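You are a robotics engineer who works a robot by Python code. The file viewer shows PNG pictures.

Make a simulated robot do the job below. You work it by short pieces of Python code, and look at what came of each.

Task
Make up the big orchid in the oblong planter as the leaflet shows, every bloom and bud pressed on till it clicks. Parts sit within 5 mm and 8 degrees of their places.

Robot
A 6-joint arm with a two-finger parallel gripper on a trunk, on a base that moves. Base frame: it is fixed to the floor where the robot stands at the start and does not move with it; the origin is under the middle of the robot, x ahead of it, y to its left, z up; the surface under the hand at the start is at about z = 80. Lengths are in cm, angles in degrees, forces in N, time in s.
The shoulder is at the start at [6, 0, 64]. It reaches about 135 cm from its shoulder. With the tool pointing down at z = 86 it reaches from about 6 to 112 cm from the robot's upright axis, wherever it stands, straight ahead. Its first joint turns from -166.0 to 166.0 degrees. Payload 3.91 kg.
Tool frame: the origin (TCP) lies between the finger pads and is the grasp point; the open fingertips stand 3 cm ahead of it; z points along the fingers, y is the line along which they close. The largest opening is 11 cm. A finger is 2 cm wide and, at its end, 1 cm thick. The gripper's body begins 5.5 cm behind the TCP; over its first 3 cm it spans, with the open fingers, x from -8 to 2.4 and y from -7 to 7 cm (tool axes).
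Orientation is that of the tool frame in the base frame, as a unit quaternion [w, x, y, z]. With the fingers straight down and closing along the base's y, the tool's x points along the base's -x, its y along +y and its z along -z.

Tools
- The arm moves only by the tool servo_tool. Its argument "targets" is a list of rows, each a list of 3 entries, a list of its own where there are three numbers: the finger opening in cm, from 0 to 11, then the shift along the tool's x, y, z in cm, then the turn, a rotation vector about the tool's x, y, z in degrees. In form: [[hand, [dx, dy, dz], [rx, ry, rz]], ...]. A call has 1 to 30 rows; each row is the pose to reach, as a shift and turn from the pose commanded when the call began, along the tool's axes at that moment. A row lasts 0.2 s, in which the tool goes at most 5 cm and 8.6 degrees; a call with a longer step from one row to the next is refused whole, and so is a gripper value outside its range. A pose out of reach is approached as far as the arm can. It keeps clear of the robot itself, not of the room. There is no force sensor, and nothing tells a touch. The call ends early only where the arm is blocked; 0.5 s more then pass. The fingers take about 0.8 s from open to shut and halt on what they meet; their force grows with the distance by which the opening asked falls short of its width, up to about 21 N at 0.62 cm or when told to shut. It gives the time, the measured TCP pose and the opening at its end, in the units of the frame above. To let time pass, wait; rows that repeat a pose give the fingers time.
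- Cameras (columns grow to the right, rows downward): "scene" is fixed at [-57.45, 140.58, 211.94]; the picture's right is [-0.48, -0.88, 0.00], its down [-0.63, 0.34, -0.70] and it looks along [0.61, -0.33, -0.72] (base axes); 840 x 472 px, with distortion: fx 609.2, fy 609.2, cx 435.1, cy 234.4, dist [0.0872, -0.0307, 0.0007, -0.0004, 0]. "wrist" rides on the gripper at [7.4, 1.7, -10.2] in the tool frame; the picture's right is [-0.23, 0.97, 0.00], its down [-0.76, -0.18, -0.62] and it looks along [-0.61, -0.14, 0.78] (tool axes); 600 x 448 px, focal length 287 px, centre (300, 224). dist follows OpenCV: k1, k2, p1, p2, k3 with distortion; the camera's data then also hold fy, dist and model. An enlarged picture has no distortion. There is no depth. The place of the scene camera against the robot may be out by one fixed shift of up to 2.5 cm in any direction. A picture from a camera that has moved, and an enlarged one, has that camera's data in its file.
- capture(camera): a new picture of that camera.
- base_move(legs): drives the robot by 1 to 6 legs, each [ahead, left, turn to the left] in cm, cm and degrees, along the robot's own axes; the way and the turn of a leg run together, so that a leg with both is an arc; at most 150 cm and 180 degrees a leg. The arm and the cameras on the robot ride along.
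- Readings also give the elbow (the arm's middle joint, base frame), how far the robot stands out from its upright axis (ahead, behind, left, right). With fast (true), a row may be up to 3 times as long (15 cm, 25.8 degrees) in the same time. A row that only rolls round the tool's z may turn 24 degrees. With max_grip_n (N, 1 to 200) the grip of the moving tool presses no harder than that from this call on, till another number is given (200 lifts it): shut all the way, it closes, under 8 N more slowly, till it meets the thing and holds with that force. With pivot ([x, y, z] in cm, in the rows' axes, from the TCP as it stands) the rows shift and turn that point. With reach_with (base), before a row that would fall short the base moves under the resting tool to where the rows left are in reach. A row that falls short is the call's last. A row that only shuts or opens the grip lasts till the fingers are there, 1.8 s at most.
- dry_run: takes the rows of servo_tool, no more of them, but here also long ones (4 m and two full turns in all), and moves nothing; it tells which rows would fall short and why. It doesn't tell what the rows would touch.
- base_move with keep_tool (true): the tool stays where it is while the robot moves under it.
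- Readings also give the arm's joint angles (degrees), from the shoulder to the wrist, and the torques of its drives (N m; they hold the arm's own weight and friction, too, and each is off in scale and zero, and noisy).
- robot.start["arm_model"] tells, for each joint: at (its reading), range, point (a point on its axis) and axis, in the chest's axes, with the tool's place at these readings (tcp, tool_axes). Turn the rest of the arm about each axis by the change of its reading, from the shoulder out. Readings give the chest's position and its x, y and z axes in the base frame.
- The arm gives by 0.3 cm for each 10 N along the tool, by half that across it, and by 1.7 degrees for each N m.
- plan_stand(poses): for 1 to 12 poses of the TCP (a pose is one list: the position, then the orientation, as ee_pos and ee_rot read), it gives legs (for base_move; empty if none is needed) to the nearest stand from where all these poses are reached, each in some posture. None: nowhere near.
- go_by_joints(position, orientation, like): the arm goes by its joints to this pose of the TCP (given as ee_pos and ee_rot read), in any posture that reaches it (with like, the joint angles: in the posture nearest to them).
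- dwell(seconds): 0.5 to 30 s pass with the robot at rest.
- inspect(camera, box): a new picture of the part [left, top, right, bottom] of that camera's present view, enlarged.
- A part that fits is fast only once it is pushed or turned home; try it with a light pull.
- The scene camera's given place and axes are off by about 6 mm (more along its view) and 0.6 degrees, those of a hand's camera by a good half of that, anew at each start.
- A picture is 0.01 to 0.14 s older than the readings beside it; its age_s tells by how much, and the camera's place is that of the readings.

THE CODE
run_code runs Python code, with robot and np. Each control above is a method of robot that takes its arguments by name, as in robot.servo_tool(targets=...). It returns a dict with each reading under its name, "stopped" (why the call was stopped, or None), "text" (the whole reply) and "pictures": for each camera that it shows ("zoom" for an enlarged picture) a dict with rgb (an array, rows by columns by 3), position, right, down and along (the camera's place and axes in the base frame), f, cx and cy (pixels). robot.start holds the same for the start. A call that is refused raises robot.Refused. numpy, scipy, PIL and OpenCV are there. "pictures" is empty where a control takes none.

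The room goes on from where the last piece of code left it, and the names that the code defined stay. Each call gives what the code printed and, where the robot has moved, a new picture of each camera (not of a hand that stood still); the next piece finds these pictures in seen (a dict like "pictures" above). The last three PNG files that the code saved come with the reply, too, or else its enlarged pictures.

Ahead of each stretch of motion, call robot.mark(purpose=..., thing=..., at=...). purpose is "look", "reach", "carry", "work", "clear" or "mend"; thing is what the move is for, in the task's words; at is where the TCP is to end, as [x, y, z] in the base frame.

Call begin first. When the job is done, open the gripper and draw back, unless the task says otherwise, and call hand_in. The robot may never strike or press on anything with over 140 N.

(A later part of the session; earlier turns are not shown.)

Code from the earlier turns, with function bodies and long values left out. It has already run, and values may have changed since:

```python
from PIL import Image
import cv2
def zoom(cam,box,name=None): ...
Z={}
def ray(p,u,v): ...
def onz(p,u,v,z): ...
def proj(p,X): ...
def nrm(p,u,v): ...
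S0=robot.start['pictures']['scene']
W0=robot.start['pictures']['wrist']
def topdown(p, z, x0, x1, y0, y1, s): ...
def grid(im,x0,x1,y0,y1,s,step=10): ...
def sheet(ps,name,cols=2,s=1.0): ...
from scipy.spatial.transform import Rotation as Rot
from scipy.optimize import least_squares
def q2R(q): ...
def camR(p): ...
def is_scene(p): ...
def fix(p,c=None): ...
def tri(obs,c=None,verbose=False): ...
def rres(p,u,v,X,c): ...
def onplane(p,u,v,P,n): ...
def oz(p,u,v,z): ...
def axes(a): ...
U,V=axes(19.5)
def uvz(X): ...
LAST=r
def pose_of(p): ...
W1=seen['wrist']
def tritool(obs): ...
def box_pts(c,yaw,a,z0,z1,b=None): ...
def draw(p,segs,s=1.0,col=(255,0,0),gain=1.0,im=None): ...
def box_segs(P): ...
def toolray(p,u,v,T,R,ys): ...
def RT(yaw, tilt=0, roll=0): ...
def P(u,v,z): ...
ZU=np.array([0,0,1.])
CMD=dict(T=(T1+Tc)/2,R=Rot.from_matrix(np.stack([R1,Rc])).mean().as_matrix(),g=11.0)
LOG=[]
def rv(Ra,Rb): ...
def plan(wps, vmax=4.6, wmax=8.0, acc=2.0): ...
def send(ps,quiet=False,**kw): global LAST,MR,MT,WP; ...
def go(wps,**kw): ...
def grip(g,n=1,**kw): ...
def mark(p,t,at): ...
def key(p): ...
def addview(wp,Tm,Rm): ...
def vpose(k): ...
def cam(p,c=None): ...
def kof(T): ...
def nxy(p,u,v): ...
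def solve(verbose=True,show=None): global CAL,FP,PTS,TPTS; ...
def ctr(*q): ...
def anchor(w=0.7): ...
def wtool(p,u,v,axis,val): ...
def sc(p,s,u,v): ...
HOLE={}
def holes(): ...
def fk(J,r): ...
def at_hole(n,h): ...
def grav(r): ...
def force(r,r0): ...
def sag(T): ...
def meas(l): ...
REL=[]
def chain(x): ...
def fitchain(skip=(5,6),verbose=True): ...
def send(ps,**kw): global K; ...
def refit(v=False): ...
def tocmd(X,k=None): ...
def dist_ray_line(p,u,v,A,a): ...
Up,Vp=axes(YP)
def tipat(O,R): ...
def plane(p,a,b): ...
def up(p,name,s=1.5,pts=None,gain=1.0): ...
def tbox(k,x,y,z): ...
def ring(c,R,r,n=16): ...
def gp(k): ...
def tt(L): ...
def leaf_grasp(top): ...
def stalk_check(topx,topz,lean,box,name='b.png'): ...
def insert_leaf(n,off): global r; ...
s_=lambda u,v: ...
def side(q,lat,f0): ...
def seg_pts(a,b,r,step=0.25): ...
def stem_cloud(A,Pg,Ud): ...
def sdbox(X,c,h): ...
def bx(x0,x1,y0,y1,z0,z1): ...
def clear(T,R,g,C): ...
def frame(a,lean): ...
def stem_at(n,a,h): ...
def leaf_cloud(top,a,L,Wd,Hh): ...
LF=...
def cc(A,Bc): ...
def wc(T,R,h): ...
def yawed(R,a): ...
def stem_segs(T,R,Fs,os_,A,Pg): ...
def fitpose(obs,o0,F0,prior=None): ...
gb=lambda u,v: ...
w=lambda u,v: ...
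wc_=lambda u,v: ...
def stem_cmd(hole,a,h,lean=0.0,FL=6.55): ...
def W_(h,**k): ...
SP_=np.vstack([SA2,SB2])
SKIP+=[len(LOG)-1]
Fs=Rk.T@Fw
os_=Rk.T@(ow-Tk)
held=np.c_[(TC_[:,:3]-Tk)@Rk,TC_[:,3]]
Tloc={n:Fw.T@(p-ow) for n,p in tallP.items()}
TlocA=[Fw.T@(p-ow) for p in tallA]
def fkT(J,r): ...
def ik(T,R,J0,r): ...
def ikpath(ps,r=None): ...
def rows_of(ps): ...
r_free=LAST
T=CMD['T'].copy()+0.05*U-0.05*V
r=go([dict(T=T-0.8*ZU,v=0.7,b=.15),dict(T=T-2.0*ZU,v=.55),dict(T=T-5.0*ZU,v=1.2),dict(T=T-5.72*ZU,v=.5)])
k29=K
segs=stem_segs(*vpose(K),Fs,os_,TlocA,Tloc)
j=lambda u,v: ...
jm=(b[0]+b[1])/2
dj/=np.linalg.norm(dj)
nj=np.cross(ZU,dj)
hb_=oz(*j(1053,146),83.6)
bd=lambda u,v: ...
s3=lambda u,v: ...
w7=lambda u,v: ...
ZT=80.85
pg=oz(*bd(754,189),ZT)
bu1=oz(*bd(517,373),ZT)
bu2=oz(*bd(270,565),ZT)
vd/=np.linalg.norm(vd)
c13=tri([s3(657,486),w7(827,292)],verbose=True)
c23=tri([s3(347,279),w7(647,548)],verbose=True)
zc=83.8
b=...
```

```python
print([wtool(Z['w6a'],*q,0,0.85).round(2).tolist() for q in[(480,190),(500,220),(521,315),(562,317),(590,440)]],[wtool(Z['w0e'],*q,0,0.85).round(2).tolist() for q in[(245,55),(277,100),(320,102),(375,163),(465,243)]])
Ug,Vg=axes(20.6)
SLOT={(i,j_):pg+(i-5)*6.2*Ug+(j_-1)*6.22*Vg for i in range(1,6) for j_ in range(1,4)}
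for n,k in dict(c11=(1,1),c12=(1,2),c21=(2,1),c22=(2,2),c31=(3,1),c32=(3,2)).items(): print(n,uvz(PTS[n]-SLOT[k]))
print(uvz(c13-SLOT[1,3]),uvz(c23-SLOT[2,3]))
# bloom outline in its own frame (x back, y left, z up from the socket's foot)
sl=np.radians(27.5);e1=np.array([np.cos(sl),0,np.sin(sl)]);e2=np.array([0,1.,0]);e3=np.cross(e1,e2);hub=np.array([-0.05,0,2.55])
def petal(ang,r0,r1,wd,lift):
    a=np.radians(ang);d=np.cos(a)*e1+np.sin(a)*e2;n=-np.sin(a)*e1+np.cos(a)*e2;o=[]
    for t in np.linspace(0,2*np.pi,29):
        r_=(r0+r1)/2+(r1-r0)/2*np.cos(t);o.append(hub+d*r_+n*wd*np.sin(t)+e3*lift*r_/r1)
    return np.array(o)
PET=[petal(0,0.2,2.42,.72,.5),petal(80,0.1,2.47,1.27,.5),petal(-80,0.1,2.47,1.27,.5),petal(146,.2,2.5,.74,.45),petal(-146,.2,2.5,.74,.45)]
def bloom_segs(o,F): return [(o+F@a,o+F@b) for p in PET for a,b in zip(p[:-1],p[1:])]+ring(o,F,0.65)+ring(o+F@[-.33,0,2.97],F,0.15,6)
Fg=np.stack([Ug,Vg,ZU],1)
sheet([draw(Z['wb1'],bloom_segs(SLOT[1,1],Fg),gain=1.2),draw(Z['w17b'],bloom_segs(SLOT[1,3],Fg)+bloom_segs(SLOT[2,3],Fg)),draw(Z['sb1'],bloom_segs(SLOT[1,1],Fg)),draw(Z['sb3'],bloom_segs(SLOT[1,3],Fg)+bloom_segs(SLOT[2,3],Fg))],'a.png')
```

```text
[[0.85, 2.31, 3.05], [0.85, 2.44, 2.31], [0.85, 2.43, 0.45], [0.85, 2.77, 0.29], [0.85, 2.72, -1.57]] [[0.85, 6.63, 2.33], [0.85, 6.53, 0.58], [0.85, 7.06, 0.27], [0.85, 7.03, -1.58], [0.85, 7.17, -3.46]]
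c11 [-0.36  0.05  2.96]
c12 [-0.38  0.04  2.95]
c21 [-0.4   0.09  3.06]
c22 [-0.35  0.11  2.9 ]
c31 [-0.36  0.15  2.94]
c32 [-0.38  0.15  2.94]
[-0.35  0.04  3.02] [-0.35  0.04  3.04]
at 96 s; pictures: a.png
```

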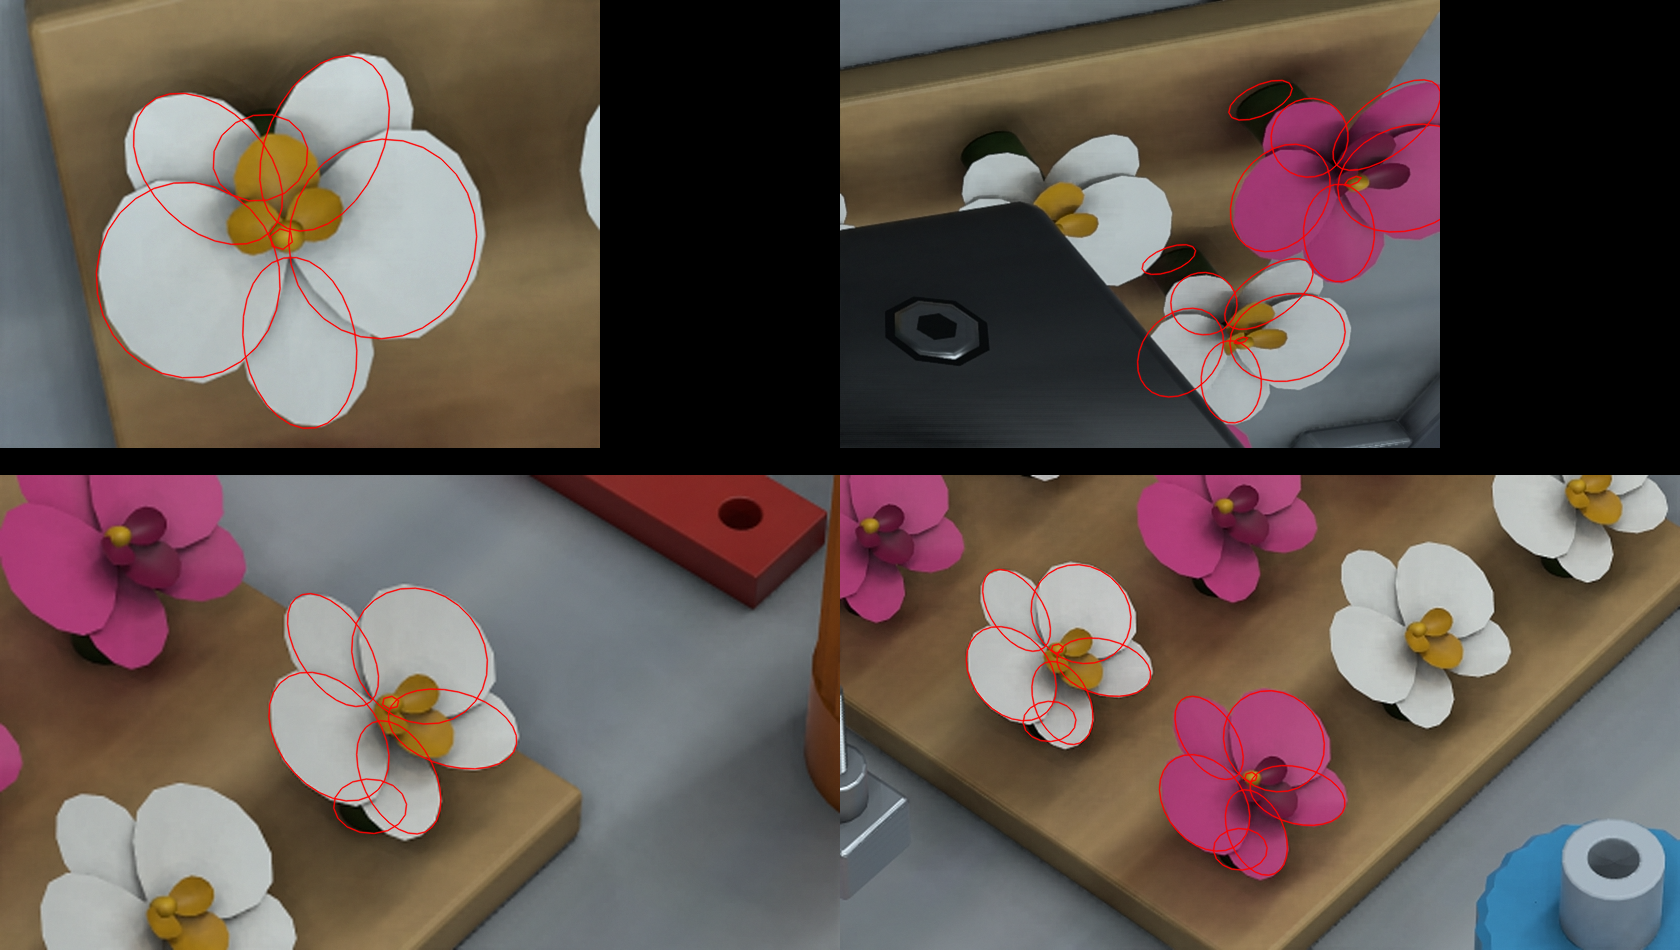

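```python
for k in SLOT: SLOT[k]=SLOT[k]+(-0.03*U+0.07*V)
DORS=np.array([1.85,0,4.12]);SEP=np.array([-2.1,0,2.05])
def bloom_grasp(al=8,th=0,deep=0.55):
    Ry=Rot.from_euler('y',-al,degrees=True).as_matrix();es,et=Ry[:,0],Ry[:,2];R=Ry@RT(90,th)
    sc_=(DORS+SEP)@es/2;O=es*sc_+et*(SEP@et-deep)
    O=O+np.array([0,1,0])*np.tan(np.radians(th))*deep
    return O-3*R[:,2],R,(DORS-SEP)@es
tb,Rb,wd=bloom_grasp();print(tb,wd)
G=SLOT[1,1]+Fg@tb;Rg=Fg@Rb
Hs=G-Rg[:,2]*14-9*U+5*V
T=CMD['T'].copy();zt=CMD['R'][:,2].copy()
oT,FT=vpose(k29)[0]+vpose(k29)[1]@os_+0.15*U,vpose(k29)[1]@Fs
TA2,TB2=stem_cloud([oT+FT@p for p in TlocA],{n:oT+FT@p for n,p in Tloc.items()},Up);TP_=np.vstack([TA2,TB2])
mark('clear','tall stem',T-5*zt)
send([(T+0.3*ZU,CMD['R'],1.7)],quiet=True);SKIP+=[len(LOG)-1]
wps=[dict(T=T+0.3*ZU-5.5*zt,v=3,b=1.5),dict(T=P(80,21,112),R=RT(-30,6),b=5),dict(T=P(67,43,109),R=RT(45,3),g=3.5,b=8),dict(T=Hs,R=Rg,g=wd+0.8)]
ps=plan(wps,wmax=8.4)
print([(min(clear(T_,R,g,TB2).values()),min(clear(T_,R,g,SP_).values()),round(max(uvz(T_+R@[-12.2,y,z])[0] for y in(-3.6,3.6) for z in(-4.8,-12)))) for T_,R,g in ps])
t=robot.dry_run(targets=rows_of(ps[:30]))['text'];print(len(ps),t);assert 'every row' in t
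mark('reach','white bloom',G)
r=send(ps);k30=K
Z['g30']=zoom('scene',[445,35,585,165]);up(Z['g30'],'a.png',1.8,gain=1.3)
```

```text
[-0.36158584  0.          4.76839573] 4.199647190516538
[(0.26, 8.48, 92), (0.86, 9.2, 92), (2.35, 9.18, 92), (4.19, 8.05, 92), (6.26, 7.32, 91), (7.84, 7.38, 91), (8.56, 6.95, 91), (9.48, 7.05, 90), (11.26, 7.8, 89), (13.4, 8.33, 89), (16.13, 9.48, 87), (19.32, 11.13, 86), (22.78, 11.06, 85), (26.48, 12.05, 83), (29.22, 13.94, 82), (31.98, 15.61, 80), (34.93, 18.04, 79), (37.55, 21.3, 77), (40.33, 24.34, 74), (43.36, 26.8, 72), (46.56, 29.32, 69), (49.93, 31.52, 66), (53.45, 34.07, 62), (55.54, 36.9, 59), (56.97, 39.06, 56), (57.56, 39.95, 55)]
26 every row is in reach
t 103.2 rows 26 cmd [52.82 64.94 99.48] ee-cmd [-0.3  -0.06 -0.03] [ 0.27 -0.13  0.19] cam-cmd [-0.08 -0.11 -0.01] [ 0.16 -0.    0.1 ] gap 5.03 
  J [-41.0, -1.8, 0.0, 100.2, -5.4, 75.2, -48.8] tq [0.44, -25.84, -0.92, -22.07, -0.07, -0.51, 0.02]
at 103 s; pictures: scene, wrist, a.png
```

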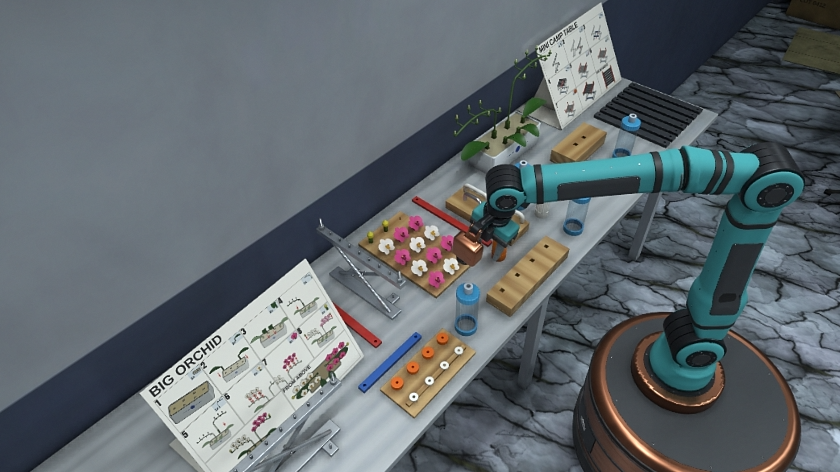

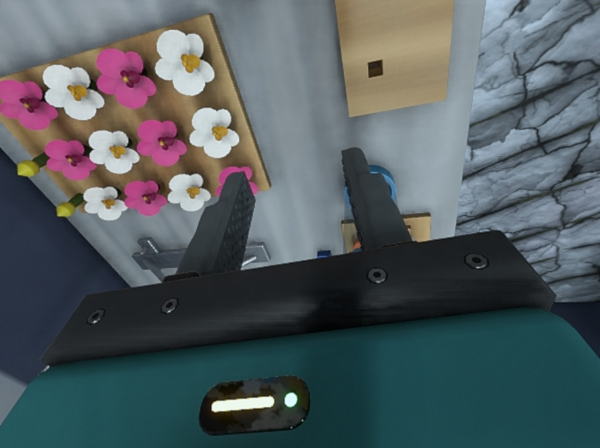

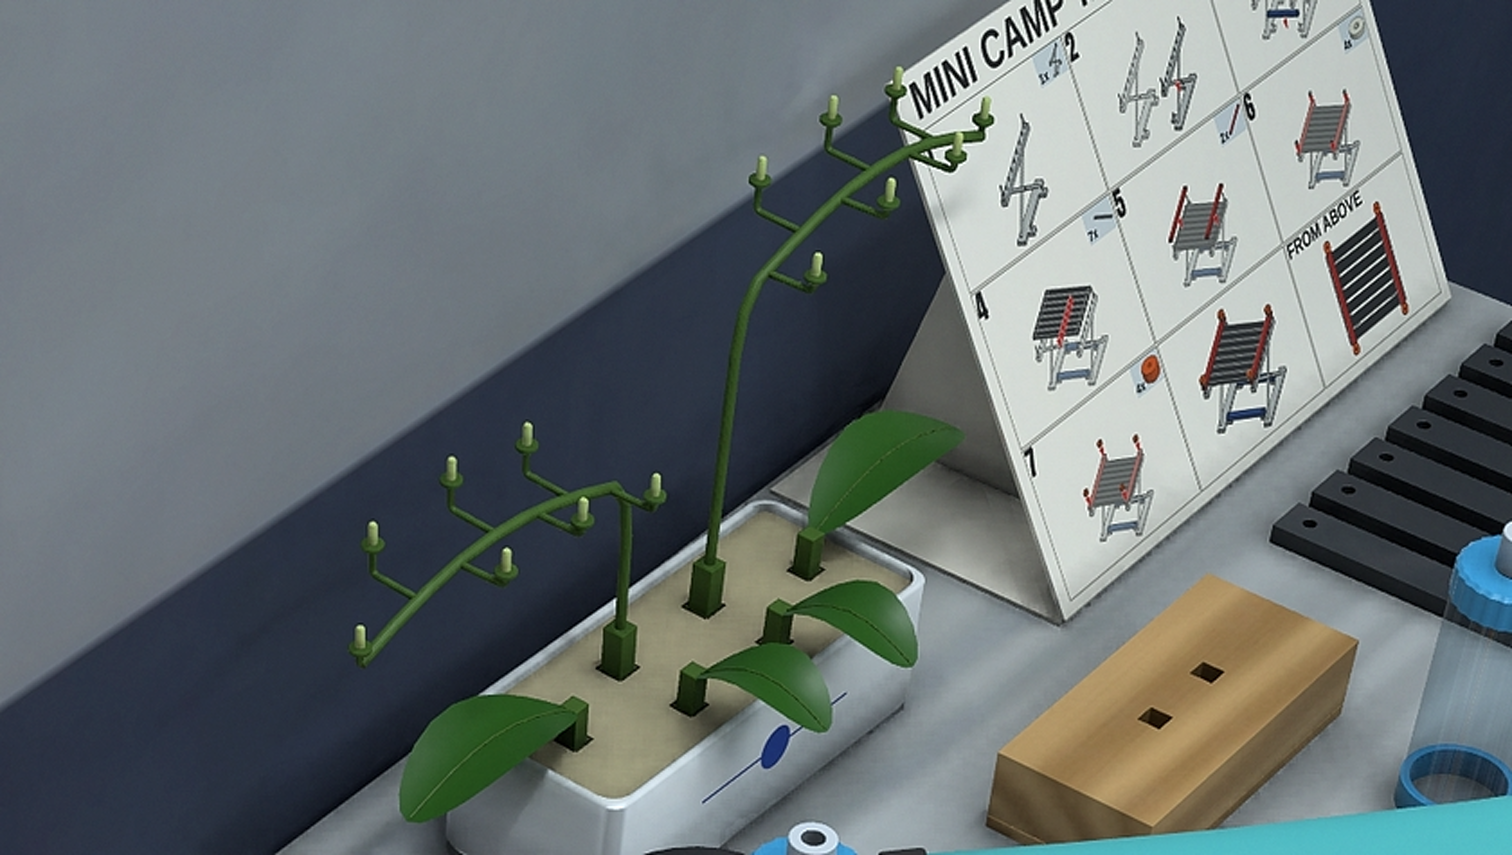

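```python
Z['w30a']=zoom('wrist',[135,20,245,102]);Z['w30b']=zoom('wrist',[165,95,265,170]);Z['w30c']=zoom('wrist',[0,130,130,227]);W30=WP
Z['st30']=zoom('scene',[445,85,525,135]);Z['tt30']=zoom('scene',[495,38,565,82])
OLD=(REL,LOG,SKIP);Rcmd_old=CMD['R'].copy();Tcmd_old=CMD['T'].copy();rb0=LAST
r=robot.base_move(legs=[[9,-5,0]]);print(r['text']);LAST=r
WP=robot.capture(camera='wrist')['pictures']['wrist'];MT=np.array(r['ee_pos']);MR=q2R(r['ee_rot']);K=addview(WP,MT,MR);k31=K
print(uvz(vpose(K)[0]),uvz(vpose(K)[0]-Tcmd_old),rv(Rcmd_old,vpose(K)[1]))
Z['w31a']=zoom('wrist',[235,25,345,107])
sheet([draw(Z['w30a'],bloom_segs(SLOT[1,1],Fg)),draw(Z['w30b'],bloom_segs(SLOT[1,2],Fg)),Z['w30c'],draw(Z['w31a'],bloom_segs(SLOT[1,1],Fg))],'a.png')
```

```text
t: 104.7
ee_pos: [38.22, 77.12, 99.51]
ee_rot: [-0.06, 0.82, -0.569, 0.04]
finger_gap: 5.03
joint angles: [-41.0, -1.8, 0.0, 100.2, -5.4, 75.2, -48.7]
joint torques: [0.5, -25.58, -1.21, -22.22, 0.14, -0.52, -0.14]
elbow: [8.64, 28.17, 123.14]
robot x, y, heading: [1.59, 23.7, 19.8]
stands out: [57.4, 30.5, 50.3, 30.5]
chest position: [7.19, 25.79, 63.89]
chest axes: [[0.9421, 0.3354, -0.0025], [-0.3354, 0.9421, -0.0013], [0.0019, 0.0021, 1.0]]
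[61.87 59.93 99.47] [ 9.05 -5.02 -0.01] [ 0.16372627 -0.03068822  0.13437248]
at 105 s; pictures: scene, wrist, a.png
```

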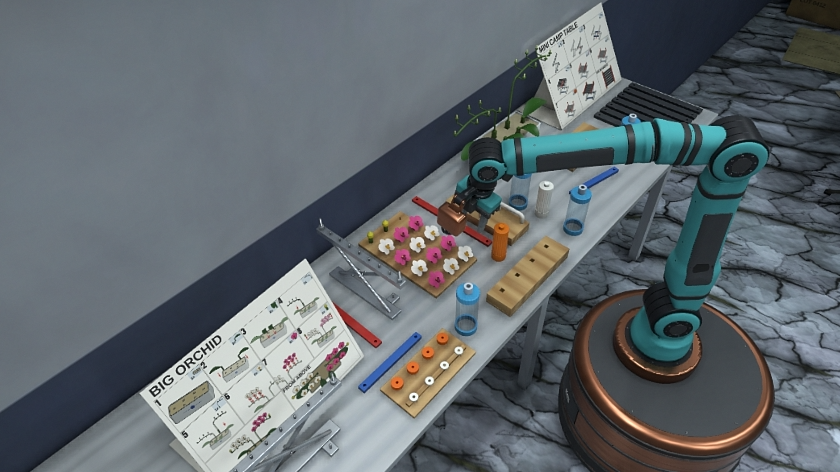

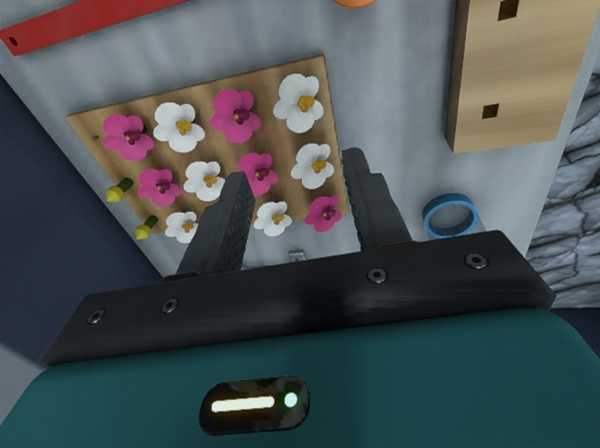

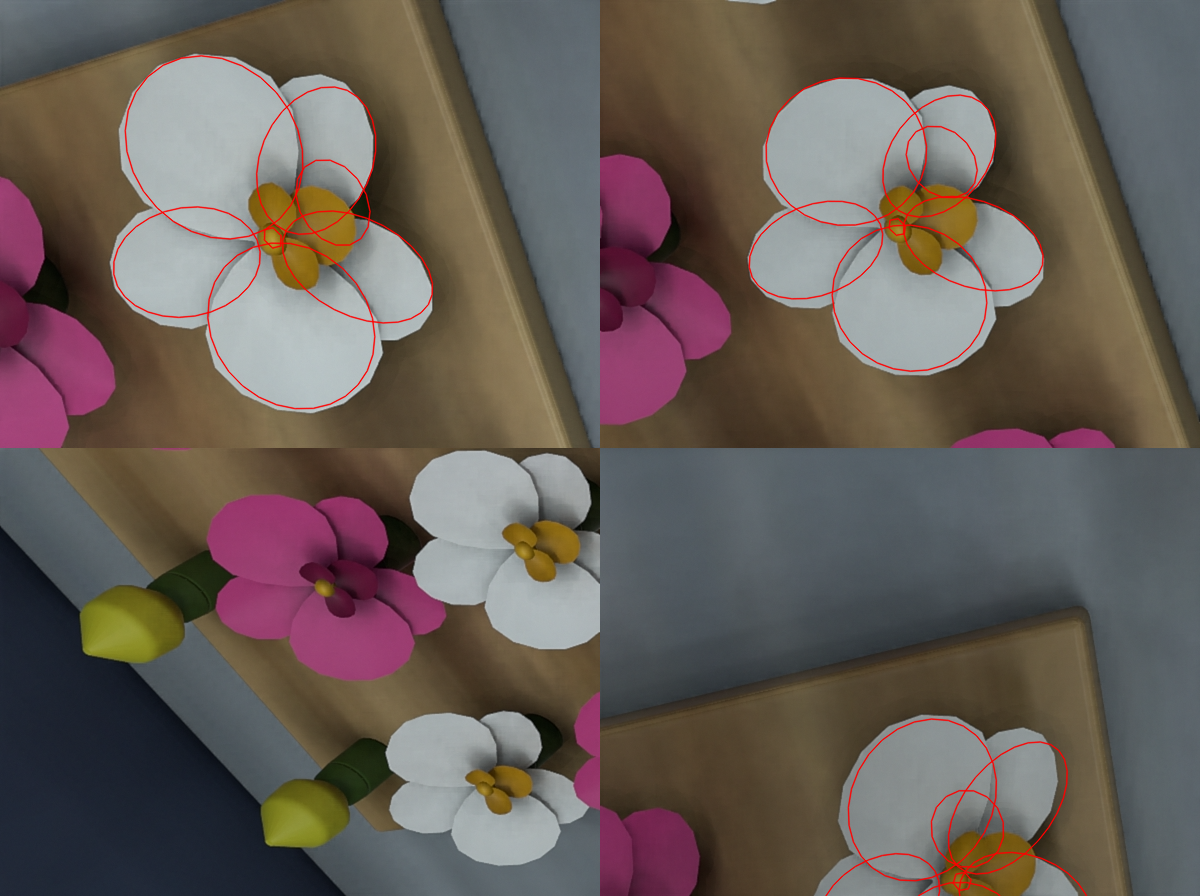

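```python
from scipy.ndimage import map_coordinates,gaussian_filter
from matplotlib.path import Path as MPath
```

```text
Traceback (most recent call last):
  File "code82", line 2, in <module>
    from matplotlib.path import Path as MPath
ModuleNotFoundError: No module named 'matplotlib'
at 105 s; pictures: none, as the robot has not moved
```

```python
from scipy.ndimage import map_coordinates,gaussian_filter
# restart the chain of commanded poses after the drive
OLD=(list(REL),list(LOG),list(SKIP));REL.clear();LOG.clear();SKIP.clear()
C0=(Tcmd_old+uvz(vpose(k31)[0]-Tcmd_old)@np.stack([U,V,ZU])+0.06*U+0.03*V,Rcmd_old)
def chain(x):
    T=C0[0]+x[:3];R=C0[1]@Rot.from_rotvec(np.radians(x[3:6])).as_matrix();o=[]
    for d,Q in REL: T=T+R@d;R=R@Q;o.append((T,R))
    return o
def fitchain(skip=(),verbose=True):
    def f(x):
        r=[x[:3]/.1,x[3:]/.1]
        for i,((T,R),l) in enumerate(zip(chain(x),LOG)):
            if i in skip: continue
            Tm,Rm=meas(l);r+=[(Tm-T)/.1,rv(R,Rm)/.25]
        return np.concatenate(r)
    return chain(least_squares(f,np.zeros(6),loss='soft_l1').x)[-1]
CMD.update(T=C0[0].copy(),R=C0[1].copy())
NT=40;tt_=np.linspace(0,2*np.pi,NT,endpoint=False);BAS=np.stack([np.ones(NT),np.cos(tt_),np.sin(tt_),np.cos(2*tt_),np.sin(2*tt_)],1)
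def coef0(*a):
    p=petal(*a)[:-1];t=np.linspace(0,2*np.pi,28,endpoint=False);Bm=np.stack([np.ones(28),np.cos(t),np.sin(t),np.cos(2*t),np.sin(2*t)],1);return np.linalg.lstsq(Bm,p,rcond=None)[0]
CO0=np.stack([coef0(0,0.2,2.45,.82,.5),coef0(80,0.1,2.52,1.33,.5),coef0(143,.2,2.55,.82,.45)]);CO=CO0.copy()
MIR=np.array([1,-1,1.])
def curves(C):
    d=C[0].copy();d[[0,1,3],1]=0;d[[2,4],0]=0;d[[2,4],2]=0
    return np.stack([BAS@d,BAS@C[1],(BAS@C[1]*MIR)[::-1],BAS@C[2],(BAS@C[2]*MIR)[::-1]])
def score(p,col):
    im=p['rgb'].astype(float)
    s=np.log(im.min(2)+10) if col=='w' else (im[...,0]-im[...,1]+0.6*(im[...,2]-im[...,1]))/(im.sum(2)/3+25)
    return gaussian_filter(s,1.0)
def pj(c,p,X):
    q=(X-c[0])@c[1];return q[...,:2]/q[...,2:]*p['f']+[p['cx'],p['cy']],q[...,2]
def match(p,c,S,o,F,C,win,block=None,thr=0.02):
    X=o+curves(C)@F.T;uv,z=pj(c,p,X);ppc=p['f']/z.mean();out=[];H_,W_=S.shape
    for i in range(5):
        tg=np.roll(uv[i],-1,0)-np.roll(uv[i],1,0);n=np.stack([tg[:,1],-tg[:,0]],1);n/=np.linalg.norm(n,axis=1)[:,None]
        if ((uv[i]-uv[i].mean(0))*n).sum()<0: n=-n
        for k in range(NT):
            q=uv[i,k]
            if np.linalg.norm(curves_c[i,k]-hub)<1.2: continue
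            if any(cv2.pointPolygonTest(uv[m].astype(np.float32),(float(q[0]),float(q[1])),True)>-0.12*ppc for m in range(5) if m!=i): continue
            s=np.arange(-win*ppc,win*ppc+.1,0.5);L=q+s[:,None]*n[k]
            if L.min()<2 or L[:,0].max()>W_-3 or L[:,1].max()>H_-3: continue
            if block is not None and block[int(q[1]),int(q[0])]: continue
            g=-np.gradient(map_coordinates(S,[L[:,1],L[:,0]],order=1),0.5);g_=g*(1-0.3*np.abs(s)/s.max());m=g_.argmax()
            if g[m]<thr or m in(0,len(s)-1): continue
            out.append((i,k,L[m],n[k],ppc))
    return out
curves_c=curves(CO)
Z['w31b']=zoom('wrist',[250,62,350,140]);Z['w31c']=zoom('wrist',[265,135,355,200]);Z['w31d']=zoom('wrist',[135,90,225,160])
views=[(Z['wb1'],(1,1),'w'),(Z['w30a'],(1,1),'w'),(Z['w31b'],(1,1),'w'),(Z['sb1'],(1,1),'w'),(Z['w30b'],(1,2),'w'),(Z['w31c'],(1,2),'w'),(Z['sb3'],(1,2),'w'),(Z['sb3'],(1,3),'p'),(Z['w17b'],(1,3),'p'),(Z['w31d'],(3,1),'w'),(Z['w1d'],(3,1),'w'),(Z['w30c'],(4,3),'w'),(Z['bud'],(4,2),'p'),(Z['w30c'],(4,2),'p')]
SS=[score(p,c) for p,_,c in views];CS=[cam(p) for p,_,_ in views];offs=np.zeros((len(views),2))
for it,win in enumerate((0.25,0.15,0.1)):
    M=[]
    for (p,k,c),S,cm,of in zip(views,SS,CS,offs):
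        M.append(match(p,cm,S,SLOT[k]+cm[1][:,:2]@of,Fg,CO,win))
    def f(x):
        C=x[:45].reshape(3,5,3);cv_=curves(C);r=[((C-CO0)/np.array([.15,.15,.15,.05,.05])[:,None]).ravel(),x[45:]/0.06]
        for vi,((p,k,c),cm,m) in enumerate(zip(views,CS,M)):
            uv,_=pj(cm,p,SLOT[k]+cm[1][:,:2]@x[45+2*vi:47+2*vi]+cv_@Fg.T)
            r.append(np.array([(uv[i,kk]-q)@n/ppc/0.03 for i,kk,q,n,ppc in m]))
        return np.concatenate(r)
    s=least_squares(f,np.r_[CO.ravel(),offs.ravel()],loss='soft_l1');CO=s.x[:45].reshape(3,5,3);offs=s.x[45:].reshape(-1,2);curves_c=curves(CO)
    print([len(m) for m in M],np.median(np.abs(f(s.x)[73:]))*.03)
print(offs.round(2).tolist())
def bloom_segs(o,F): return [(o+F@a,o+F@b) for p in curves_c for a,b in zip(p,np.roll(p,-1,0))]+ring(o,F,0.65)+ring(o+F@[-.33,0,2.97],F,0.15,6)
sheet([draw(views[i][0],bloom_segs(SLOT[views[i][1]]+CS[i][1][:,:2]@offs[i],Fg)) for i in(0,1,2,5,8,9)],'a.png',cols=3,s=.85)
print('dorsal tip',curves_c[0][curves_c[0][:,0].argmax()].round(2));print('sepal',curves_c[3][curves_c[3][:,0]<-1.7].round(2).tolist());print('petal out',curves_c[1][curves_c[1][:,1].argmax()].round(2))
```

```text
[88, 91, 91, 89, 91, 89, 89, 89, 68, 91, 91, 83, 89, 83] 0.00785341147716428
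[90, 93, 90, 90, 92, 89, 90, 90, 71, 92, 93, 90, 90, 92] 0.006292642724747217
[91, 93, 90, 91, 92, 90, 91, 91, 70, 93, 91, 88, 91, 89] 0.005498312979135637
[[-0.0, -0.04], [0.02, 0.01], [-0.1, -0.05], [0.02, 0.02], [0.04, 0.01], [-0.08, -0.05], [0.03, 0.01], [0.05, 0.02], [-0.07, 0.02], [-0.12, -0.01], [0.04, -0.04], [0.01, 0.09], [0.0, 0.03], [-0.01, 0.1]]
dorsal tip [1.91 0.   4.13]
sepal [[-1.99, 1.57, 2.01], [-2.05, 1.45, 1.98], [-2.08, 1.33, 1.97], [-2.1, 1.19, 1.96], [-2.1, 1.04, 1.96], [-2.07, 0.89, 1.97], [-2.03, 0.74, 1.99], [-1.96, 0.6, 2.01], [-1.87, 0.46, 2.03], [-1.76, 0.34, 2.06], [-1.71, 1.81, 2.16], [-1.82, 1.75, 2.1], [-1.91, 1.67, 2.05]]
petal out [-0.12  2.48  3.2 ]
at 105 s; pictures: a.png
```

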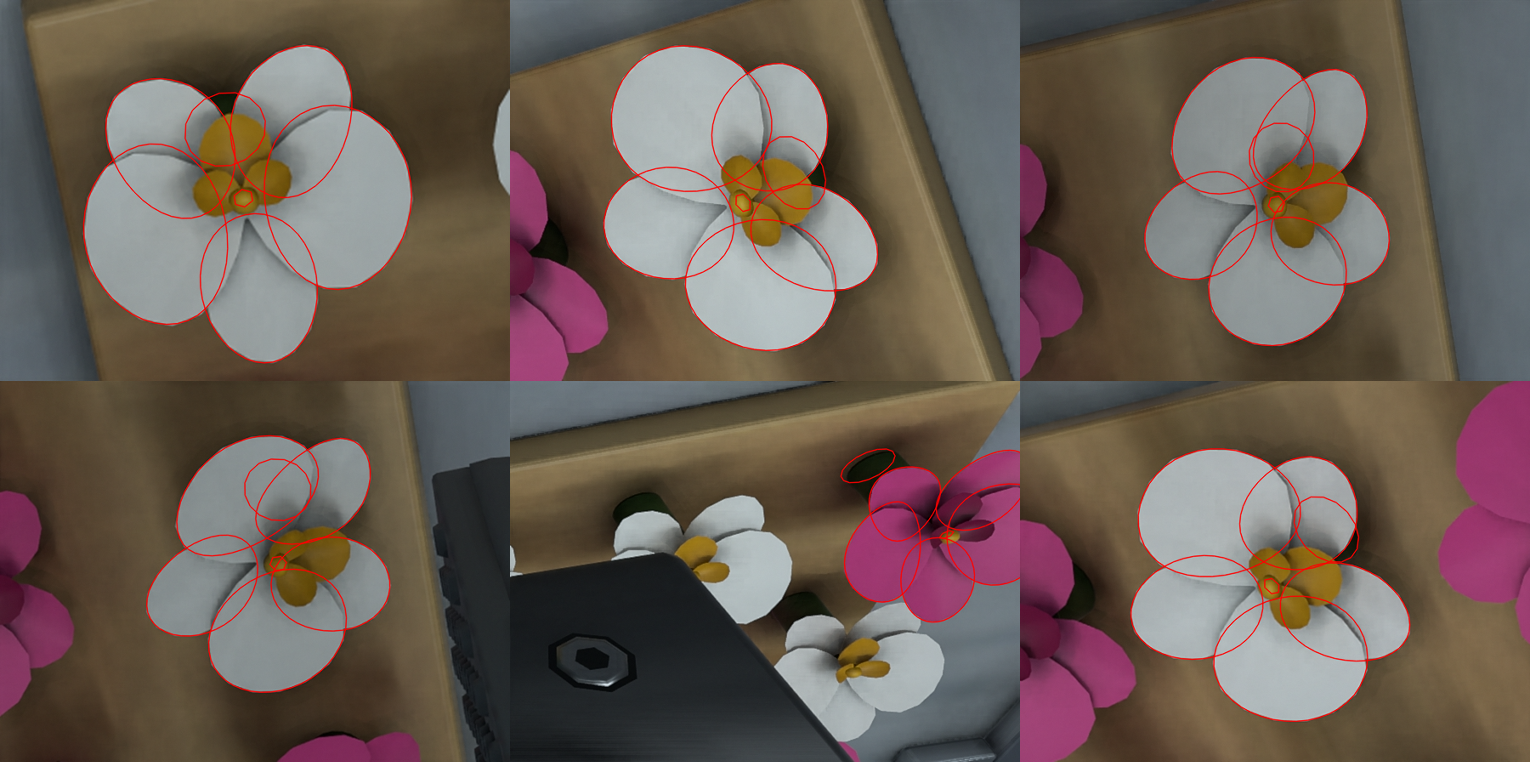

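```python
DORS=np.array([1.92,0,4.13]);SEP=np.array([-2.1,0,1.96])
def handmask(p,k,g):
    T,R=vpose(k);c=cam(p);m=np.zeros(p['rgb'].shape[:2],np.uint8);h=g/2
    B_=[]
    for s in(1,-1): B_+=[(-1.03,1.03,s*(h-.02),s*(h+1.15),0,3.03),(-1.05,1.05,s*(h-.02),s*(h+1.6),-5.5,0.4)]
    B_.append((-2.4,2.4,-5.8,5.8,-7,-5.45))
    if is_scene(p): B_+=[(-12.2,-8.1,-3.5,3.5,-11,-3.2),(-2.5,2.5,-5.9,5.9,-11,-5.5)]
    for x0,x1,y0,y1,z0,z1 in B_:
        X=np.array([[x,y,z] for x in(x0,x1) for y in(y0,y1) for z in(z0,z1)])@R.T+T;uv,_=pj(c,p,X)
        cv2.fillConvexPoly(m,cv2.convexHull(np.clip(uv,-1e4,1e4).astype(np.int32)),1)
    return cv2.dilate(m,np.ones((7,7),np.uint8))>0
def zoomat(camn,X,half,aspect=None):
    base=dict(W0,position=np.array(K)) if camn=='wrist' else S0
    q=fix(base);uv=proj(q,X);d=np.linalg.norm(X-q['position']);h=half*base['f']/((X-q['position'])@q['along'])
    Wd,Hh=(600,448) if camn=='wrist' else (840,472)
    b=[max(0,uv[0]-h),max(0,uv[1]-h),min(Wd,uv[0]+h),min(Hh,uv[1]+h)]
    return zoom(camn,[int(round(x)) for x in b])
def fitbloom(vs,o0,F0,col,prior,wins=(0.4,0.2,0.1,0.08),quiet=False):
    # vs: (picture, mask, sigma of that picture's own shift)
    SS=[score(p,col) for p,_,_ in vs];CS=[cam(p) for p,_,_ in vs];x=np.zeros(6+2*len(vs));piv=np.array([0,0,3.])
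    def pose(x):
        F=F0@Rot.from_rotvec(np.radians(x[3:6])).as_matrix();return o0+F0@(piv+x[:3])-F@piv,F
    for win in wins:
        o,F=pose(x);M=[match(p,c,S,o+c[1][:,:2]@x[6+2*i:8+2*i],F,CO,win,b,thr=0.015) for i,((p,b,_),c,S) in enumerate(zip(vs,CS,SS))]
        def f(x):
            o,F=pose(x);r=[x[:6]/np.array(prior)]+[x[6+2*i:8+2*i]/v[2] for i,v in enumerate(vs)]
            for vi,((p,_,_),c,m) in enumerate(zip(vs,CS,M)):
                uv,_=pj(c,p,o+c[1][:,:2]@x[6+2*vi:8+2*vi]+curves_c@F.T);sg=0.04 if is_scene(p) else 0.02
                r.append(np.array([(uv[i,k]-q)@n/ppc/sg for i,k,q,n,ppc in m]))
            return np.concatenate(r)
        s=least_squares(f,x,loss='cauchy',f_scale=1.5);x=s.x
    sd=np.sqrt(np.diag(np.linalg.inv(s.jac.T@s.jac)))
    if not quiet: print('bloom fit d',x[:3].round(2),'rot',x[3:6].round(1),'sd',sd[:6].round(2),'shift',x[6:].round(2),'n',[len(m) for m in M],'med',round(float(np.median(np.abs(f(x)[len(x):]))),2))
    return pose(x)
AL=8
tb,Rb,wd=bloom_grasp(AL);G=SLOT[1,1]+Fg@tb;Rg=Fg@Rb
mark('reach','white bloom',G)
r=go([dict(T=G-2.9*Rg[:,2],R=Rg,g=wd+0.7,v=3.5)])
p=zoomat('wrist',SLOT[1,1]+3*ZU,3.6);o,F=fitbloom([(p,handmask(p,K,r['finger_gap']),1e-3)],SLOT[1,1],Fg,'w',[.3,.3,.08,.4,.4,1])
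Image.fromarray(draw(p,bloom_segs(o,F),1.5)).save('a.png');print(uvz(o),uvz(SLOT[1,1]),uvz(tocmd(o)))
```

```text
t 106.2 rows 5 cmd [63.41 59.97 88.41] ee-cmd [-0.14  0.05 -0.04] [ 0.26 -0.14  0.12] cam-cmd [-0.18  0.11  0.15] [ 0.05 -0.13  0.04] gap 5.03 
  J [-40.1, 1.0, 0.0, 108.8, -5.7, 63.8, -48.5] tq [-0.06, -28.35, -0.73, -20.95, 0.01, -0.64, -0.08]
bloom fit d [-0.09  0.07  0.03] rot [0.1 0.1 0.2] sd [0.01 0.01 0.02 0.23 0.24 0.16] shift [0. 0.] n [90] med 0.21
[64.04 60.06 80.88] [64.13 59.99 80.85] [64.2  59.98 80.82]
at 106 s; pictures: scene, wrist, a.png
```

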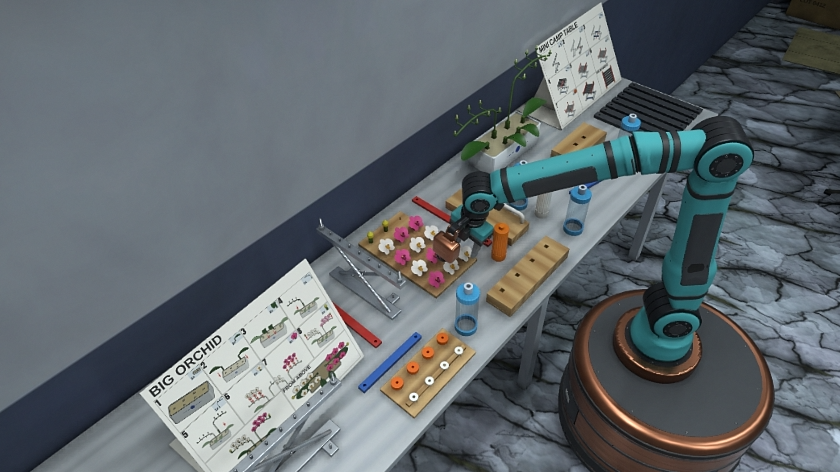

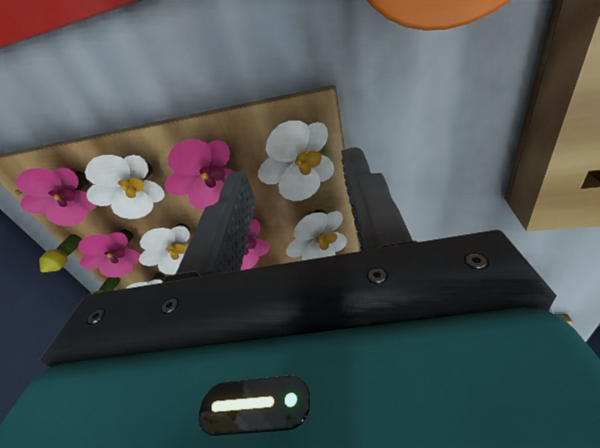

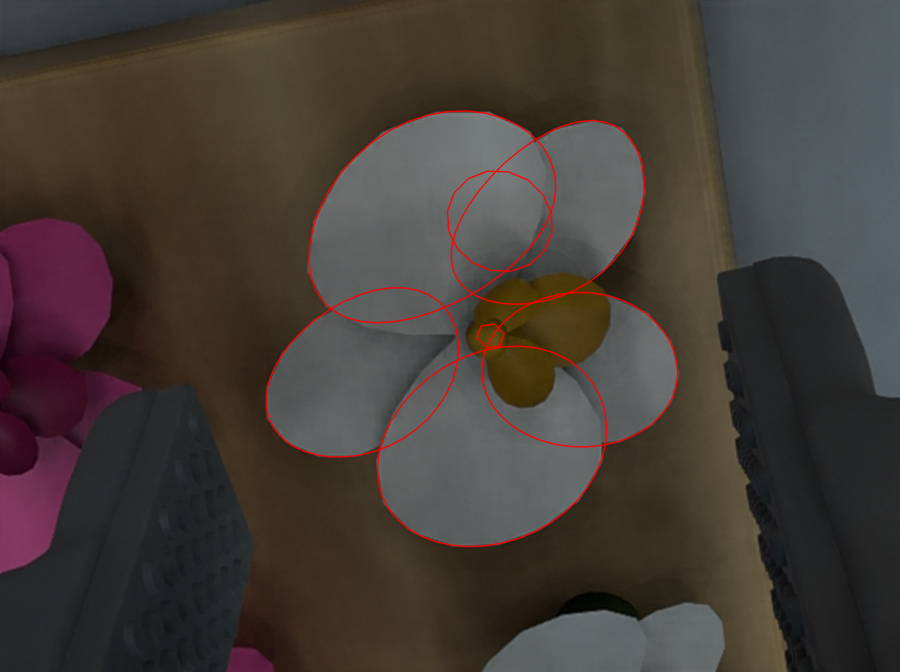

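```python
oc=tocmd(o);G=oc+Fg@tb;r_free=LAST
mark('reach','white bloom',G)
r=send(plan([dict(T=G,v=1.3)])+[(G,Rg,0)],max_grip_n=10);print(force(r,r_free),wd)
p=zoomat('wrist',SLOT[1,1]+3*ZU,3.6);ps_=zoomat('scene',SLOT[1,1]+2.5*ZU,5)
o2,F2=fitbloom([(p,handmask(p,K,r['finger_gap']),1e-3)],SLOT[1,1],Fg,'w',[.3,.3,.2,5,5,5])
Image.fromarray(draw(p,bloom_segs(o2,F2),1.5,gain=1.4)).save('a.png');Image.fromarray(draw(ps_,bloom_segs(o2,F2),1.2)).save('b.png')
```

```text
t 108.2 rows 4 cmd [63.88 59.98 85.51] ee-cmd [-0.03  0.12  0.06] [-0.11  0.12  0.01] cam-cmd [-0.12  0.06 -0.1 ] [-0.09  0.1   0.09] gap 4.21 
  J [-39.7, 2.3, 0.0, 110.6, -5.9, 60.9, -48.5] tq [-0.12, -29.85, -0.71, -21.11, -0.01, -0.44, -0.08]
(array([-0.2, -0.3, -0.7]), array([-0.1, -0.3,  0. , -0.5, -0. ,  0.2,  0. ])) 4.282883265424454
bloom fit d [-0.01  0.05  0.06] rot [ 0.3  0.6 -1.2] sd [0.01 0.02 0.04 0.37 0.32 0.23] shift [0. 0.] n [65] med 0.33
at 108 s; pictures: scene, wrist, a.png, b.png
```

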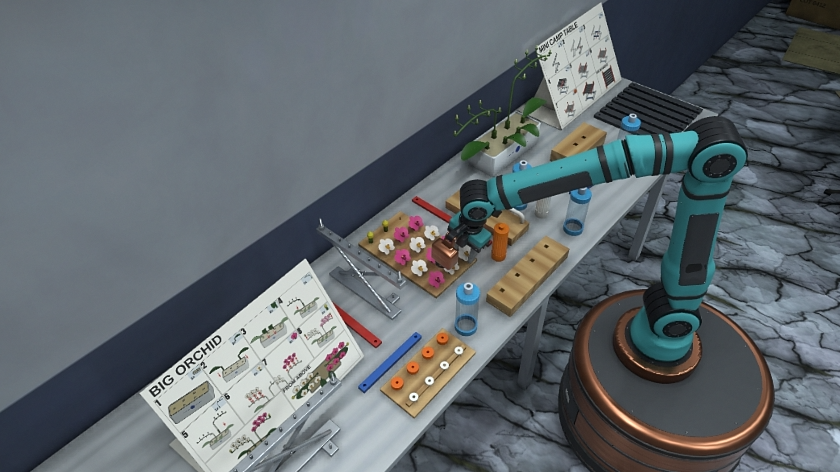

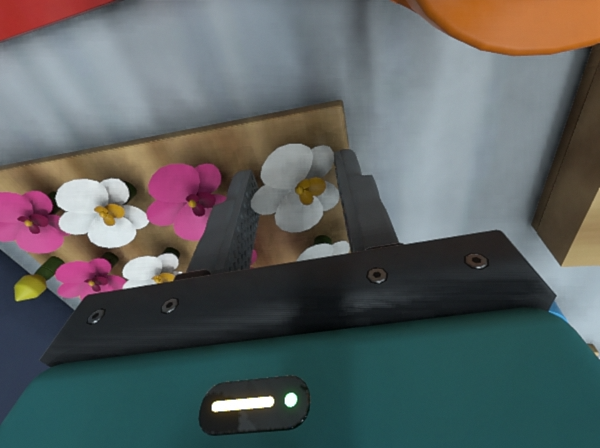

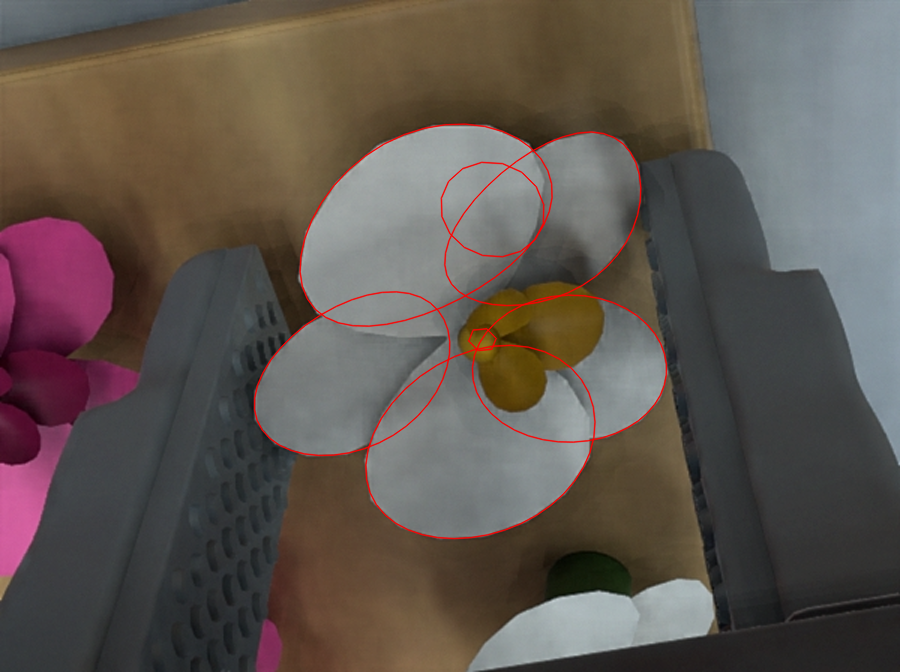

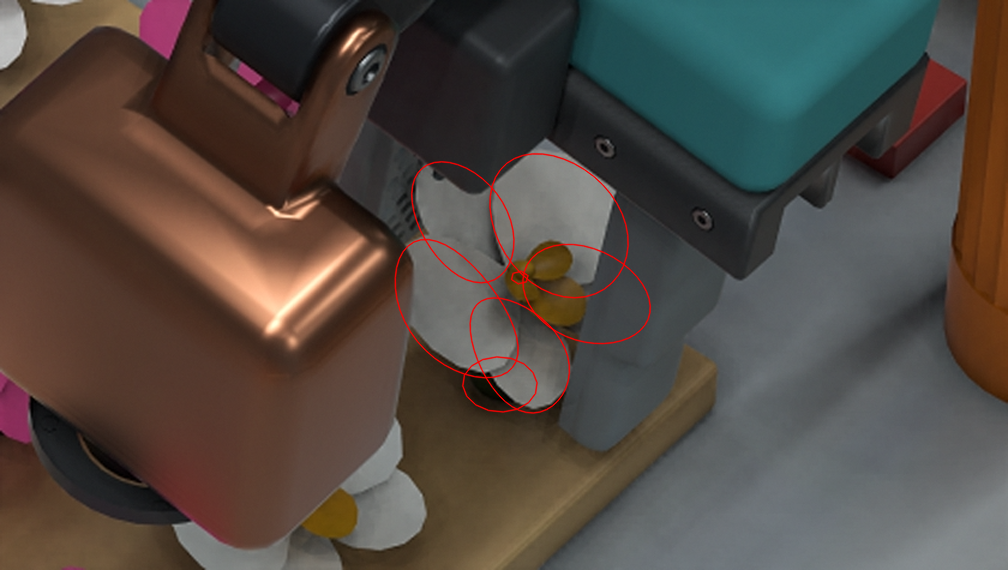

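```python
g3=lambda u,v: sc(Z['g30'],1.8,u,v)
PEG={}
for st,hole,D_ in(('S','BL',dict(b1=(656,477),b2=(583,501),b3=(507,551),f1=(527,426),f2=(451,460),f3=(373,525),tip=(360,629))),('T','BR',dict(b1=(818,256),b2=(891,181),b3=(958,135),f1=(762,159),f2=(833,99),f3=(898,70),tip=(985,100)))):
    for n,q in D_.items():
        PEG[st+n]=onplane(*g3(*q),HOLE[hole]+{'b':-2.78,'f':2.78,'t':0}[n[0]]*Up,Up);print(st+n,uvz(PEG[st+n]))
Tk,Rk=vpose(K);ob,Fb=Rk.T@(o2-Tk),Rk.T@F2;print(ob.round(2))
def stemF(st,lean=2.0):
    F=np.stack([Up,Vp,ZU],1);return F@Rot.from_euler('x',-lean if st=='S' else lean,degrees=True).as_matrix()
def place(top,F,h,dv=0.0):
    R=F@Fb.T;return top+h*F[:,2]+dv*Vp-R@ob,R
H,RH=place(PEG['Sb1'],stemF('S'),0.9,1.5);print(uvz(H))
wps=[dict(T=G+2.0*ZU,v=1.5,b=.8),dict(T=P(65,57,103),b=7),dict(T=P(78,25,H[2]+2.5),R=RH,b=6),dict(T=H+0.6*ZU-1.0*U+.5*V,b=1),dict(T=H)]
ps=plan(wps)
print([(min(clear(T_,R,4.2,TP_).values()),min(clear(T_,R,4.2,SP_).values())) for T_,R,g in ps][-8:])
mark('carry','white bloom',H)
r=send([(G,Rg,0)]+ps,max_grip_n=200)
Tk,Rk=vpose(K)
pw=zoomat('wrist',Tk+Rk@ob+1.5*ZU-1*V,4.2);ps_=zoomat('scene',Tk+Rk@ob+1*ZU,4.5)
o3,F3=fitbloom([(pw,handmask(pw,K,r['finger_gap']),1e-3),(ps_,handmask(ps_,K,r['finger_gap']),0.1)],Tk+Rk@ob,Rk@Fb,'w',[.3,.3,.3,5,5,5])
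pp=[(PEG['Sb1'],PEG['Sb1']-1.1*ZU)]
Image.fromarray(draw(pw,bloom_segs(o3,F3)+pp,1.7,gain=1.3)).save('a.png');Image.fromarray(draw(ps_,bloom_segs(o3,F3)+pp,1.5,gain=1.3)).save('b.png')
```

```text
Sb1 [ 85.38  18.48 101.02]
Sb2 [ 85.41  24.11 102.55]
Sb3 [ 85.44  29.61 102.66]
Sf1 [ 90.95  21.36 102.78]
Sf2 [ 90.98  26.97 103.69]
Sf3 [ 91.01  32.44 102.93]
Stip [ 88.25  36.48 100.7 ]
Tb1 [ 85.32   6.87 107.57]
Tb2 [ 85.29   1.3  109.12]
Tb3 [ 85.26  -4.2  109.23]
Tf1 [ 90.87   4.12 109.35]
Tf2 [ 90.84  -1.45 110.2 ]
Tf3 [ 90.81  -6.98 109.49]
Ttip [ 88.01 -10.95 107.26]
[0.01 0.34 4.58]
[ 85.06  20.2  106.49]
[(30.1, 13.95), (26.51, 11.25), (22.95, 7.93), (19.5, 5.98), (16.12, 4.68), (12.56, 2.52), (10.17, 2.62), (9.23, 2.39)]
t 113.0 rows 17 cmd [ 85.06  20.2  106.49] ee-cmd [-0.37 -0.22 -0.08] [ 0.28 -0.34 -0.13] cam-cmd [-0.3  -0.25 -0.1 ] [-0.02 -0.37 -0.06] gap 4.15 
  J [1.1, 6.5, 0.0, 83.5, -1.8, 81.2, -91.9] tq [0.55, -34.94, -1.31, -21.17, 0.17, -0.55, -0.15]
bloom fit d [-0.01 -0.01  0.03] rot [-0.1 -0.  -0.1] sd [0.01 0.02 0.03 0.29 0.33 0.19] shift [ 0.   -0.   -0.13 -0.04] n [56, 30] med 0.15
at 113 s; pictures: scene, wrist, a.png, b.png
```

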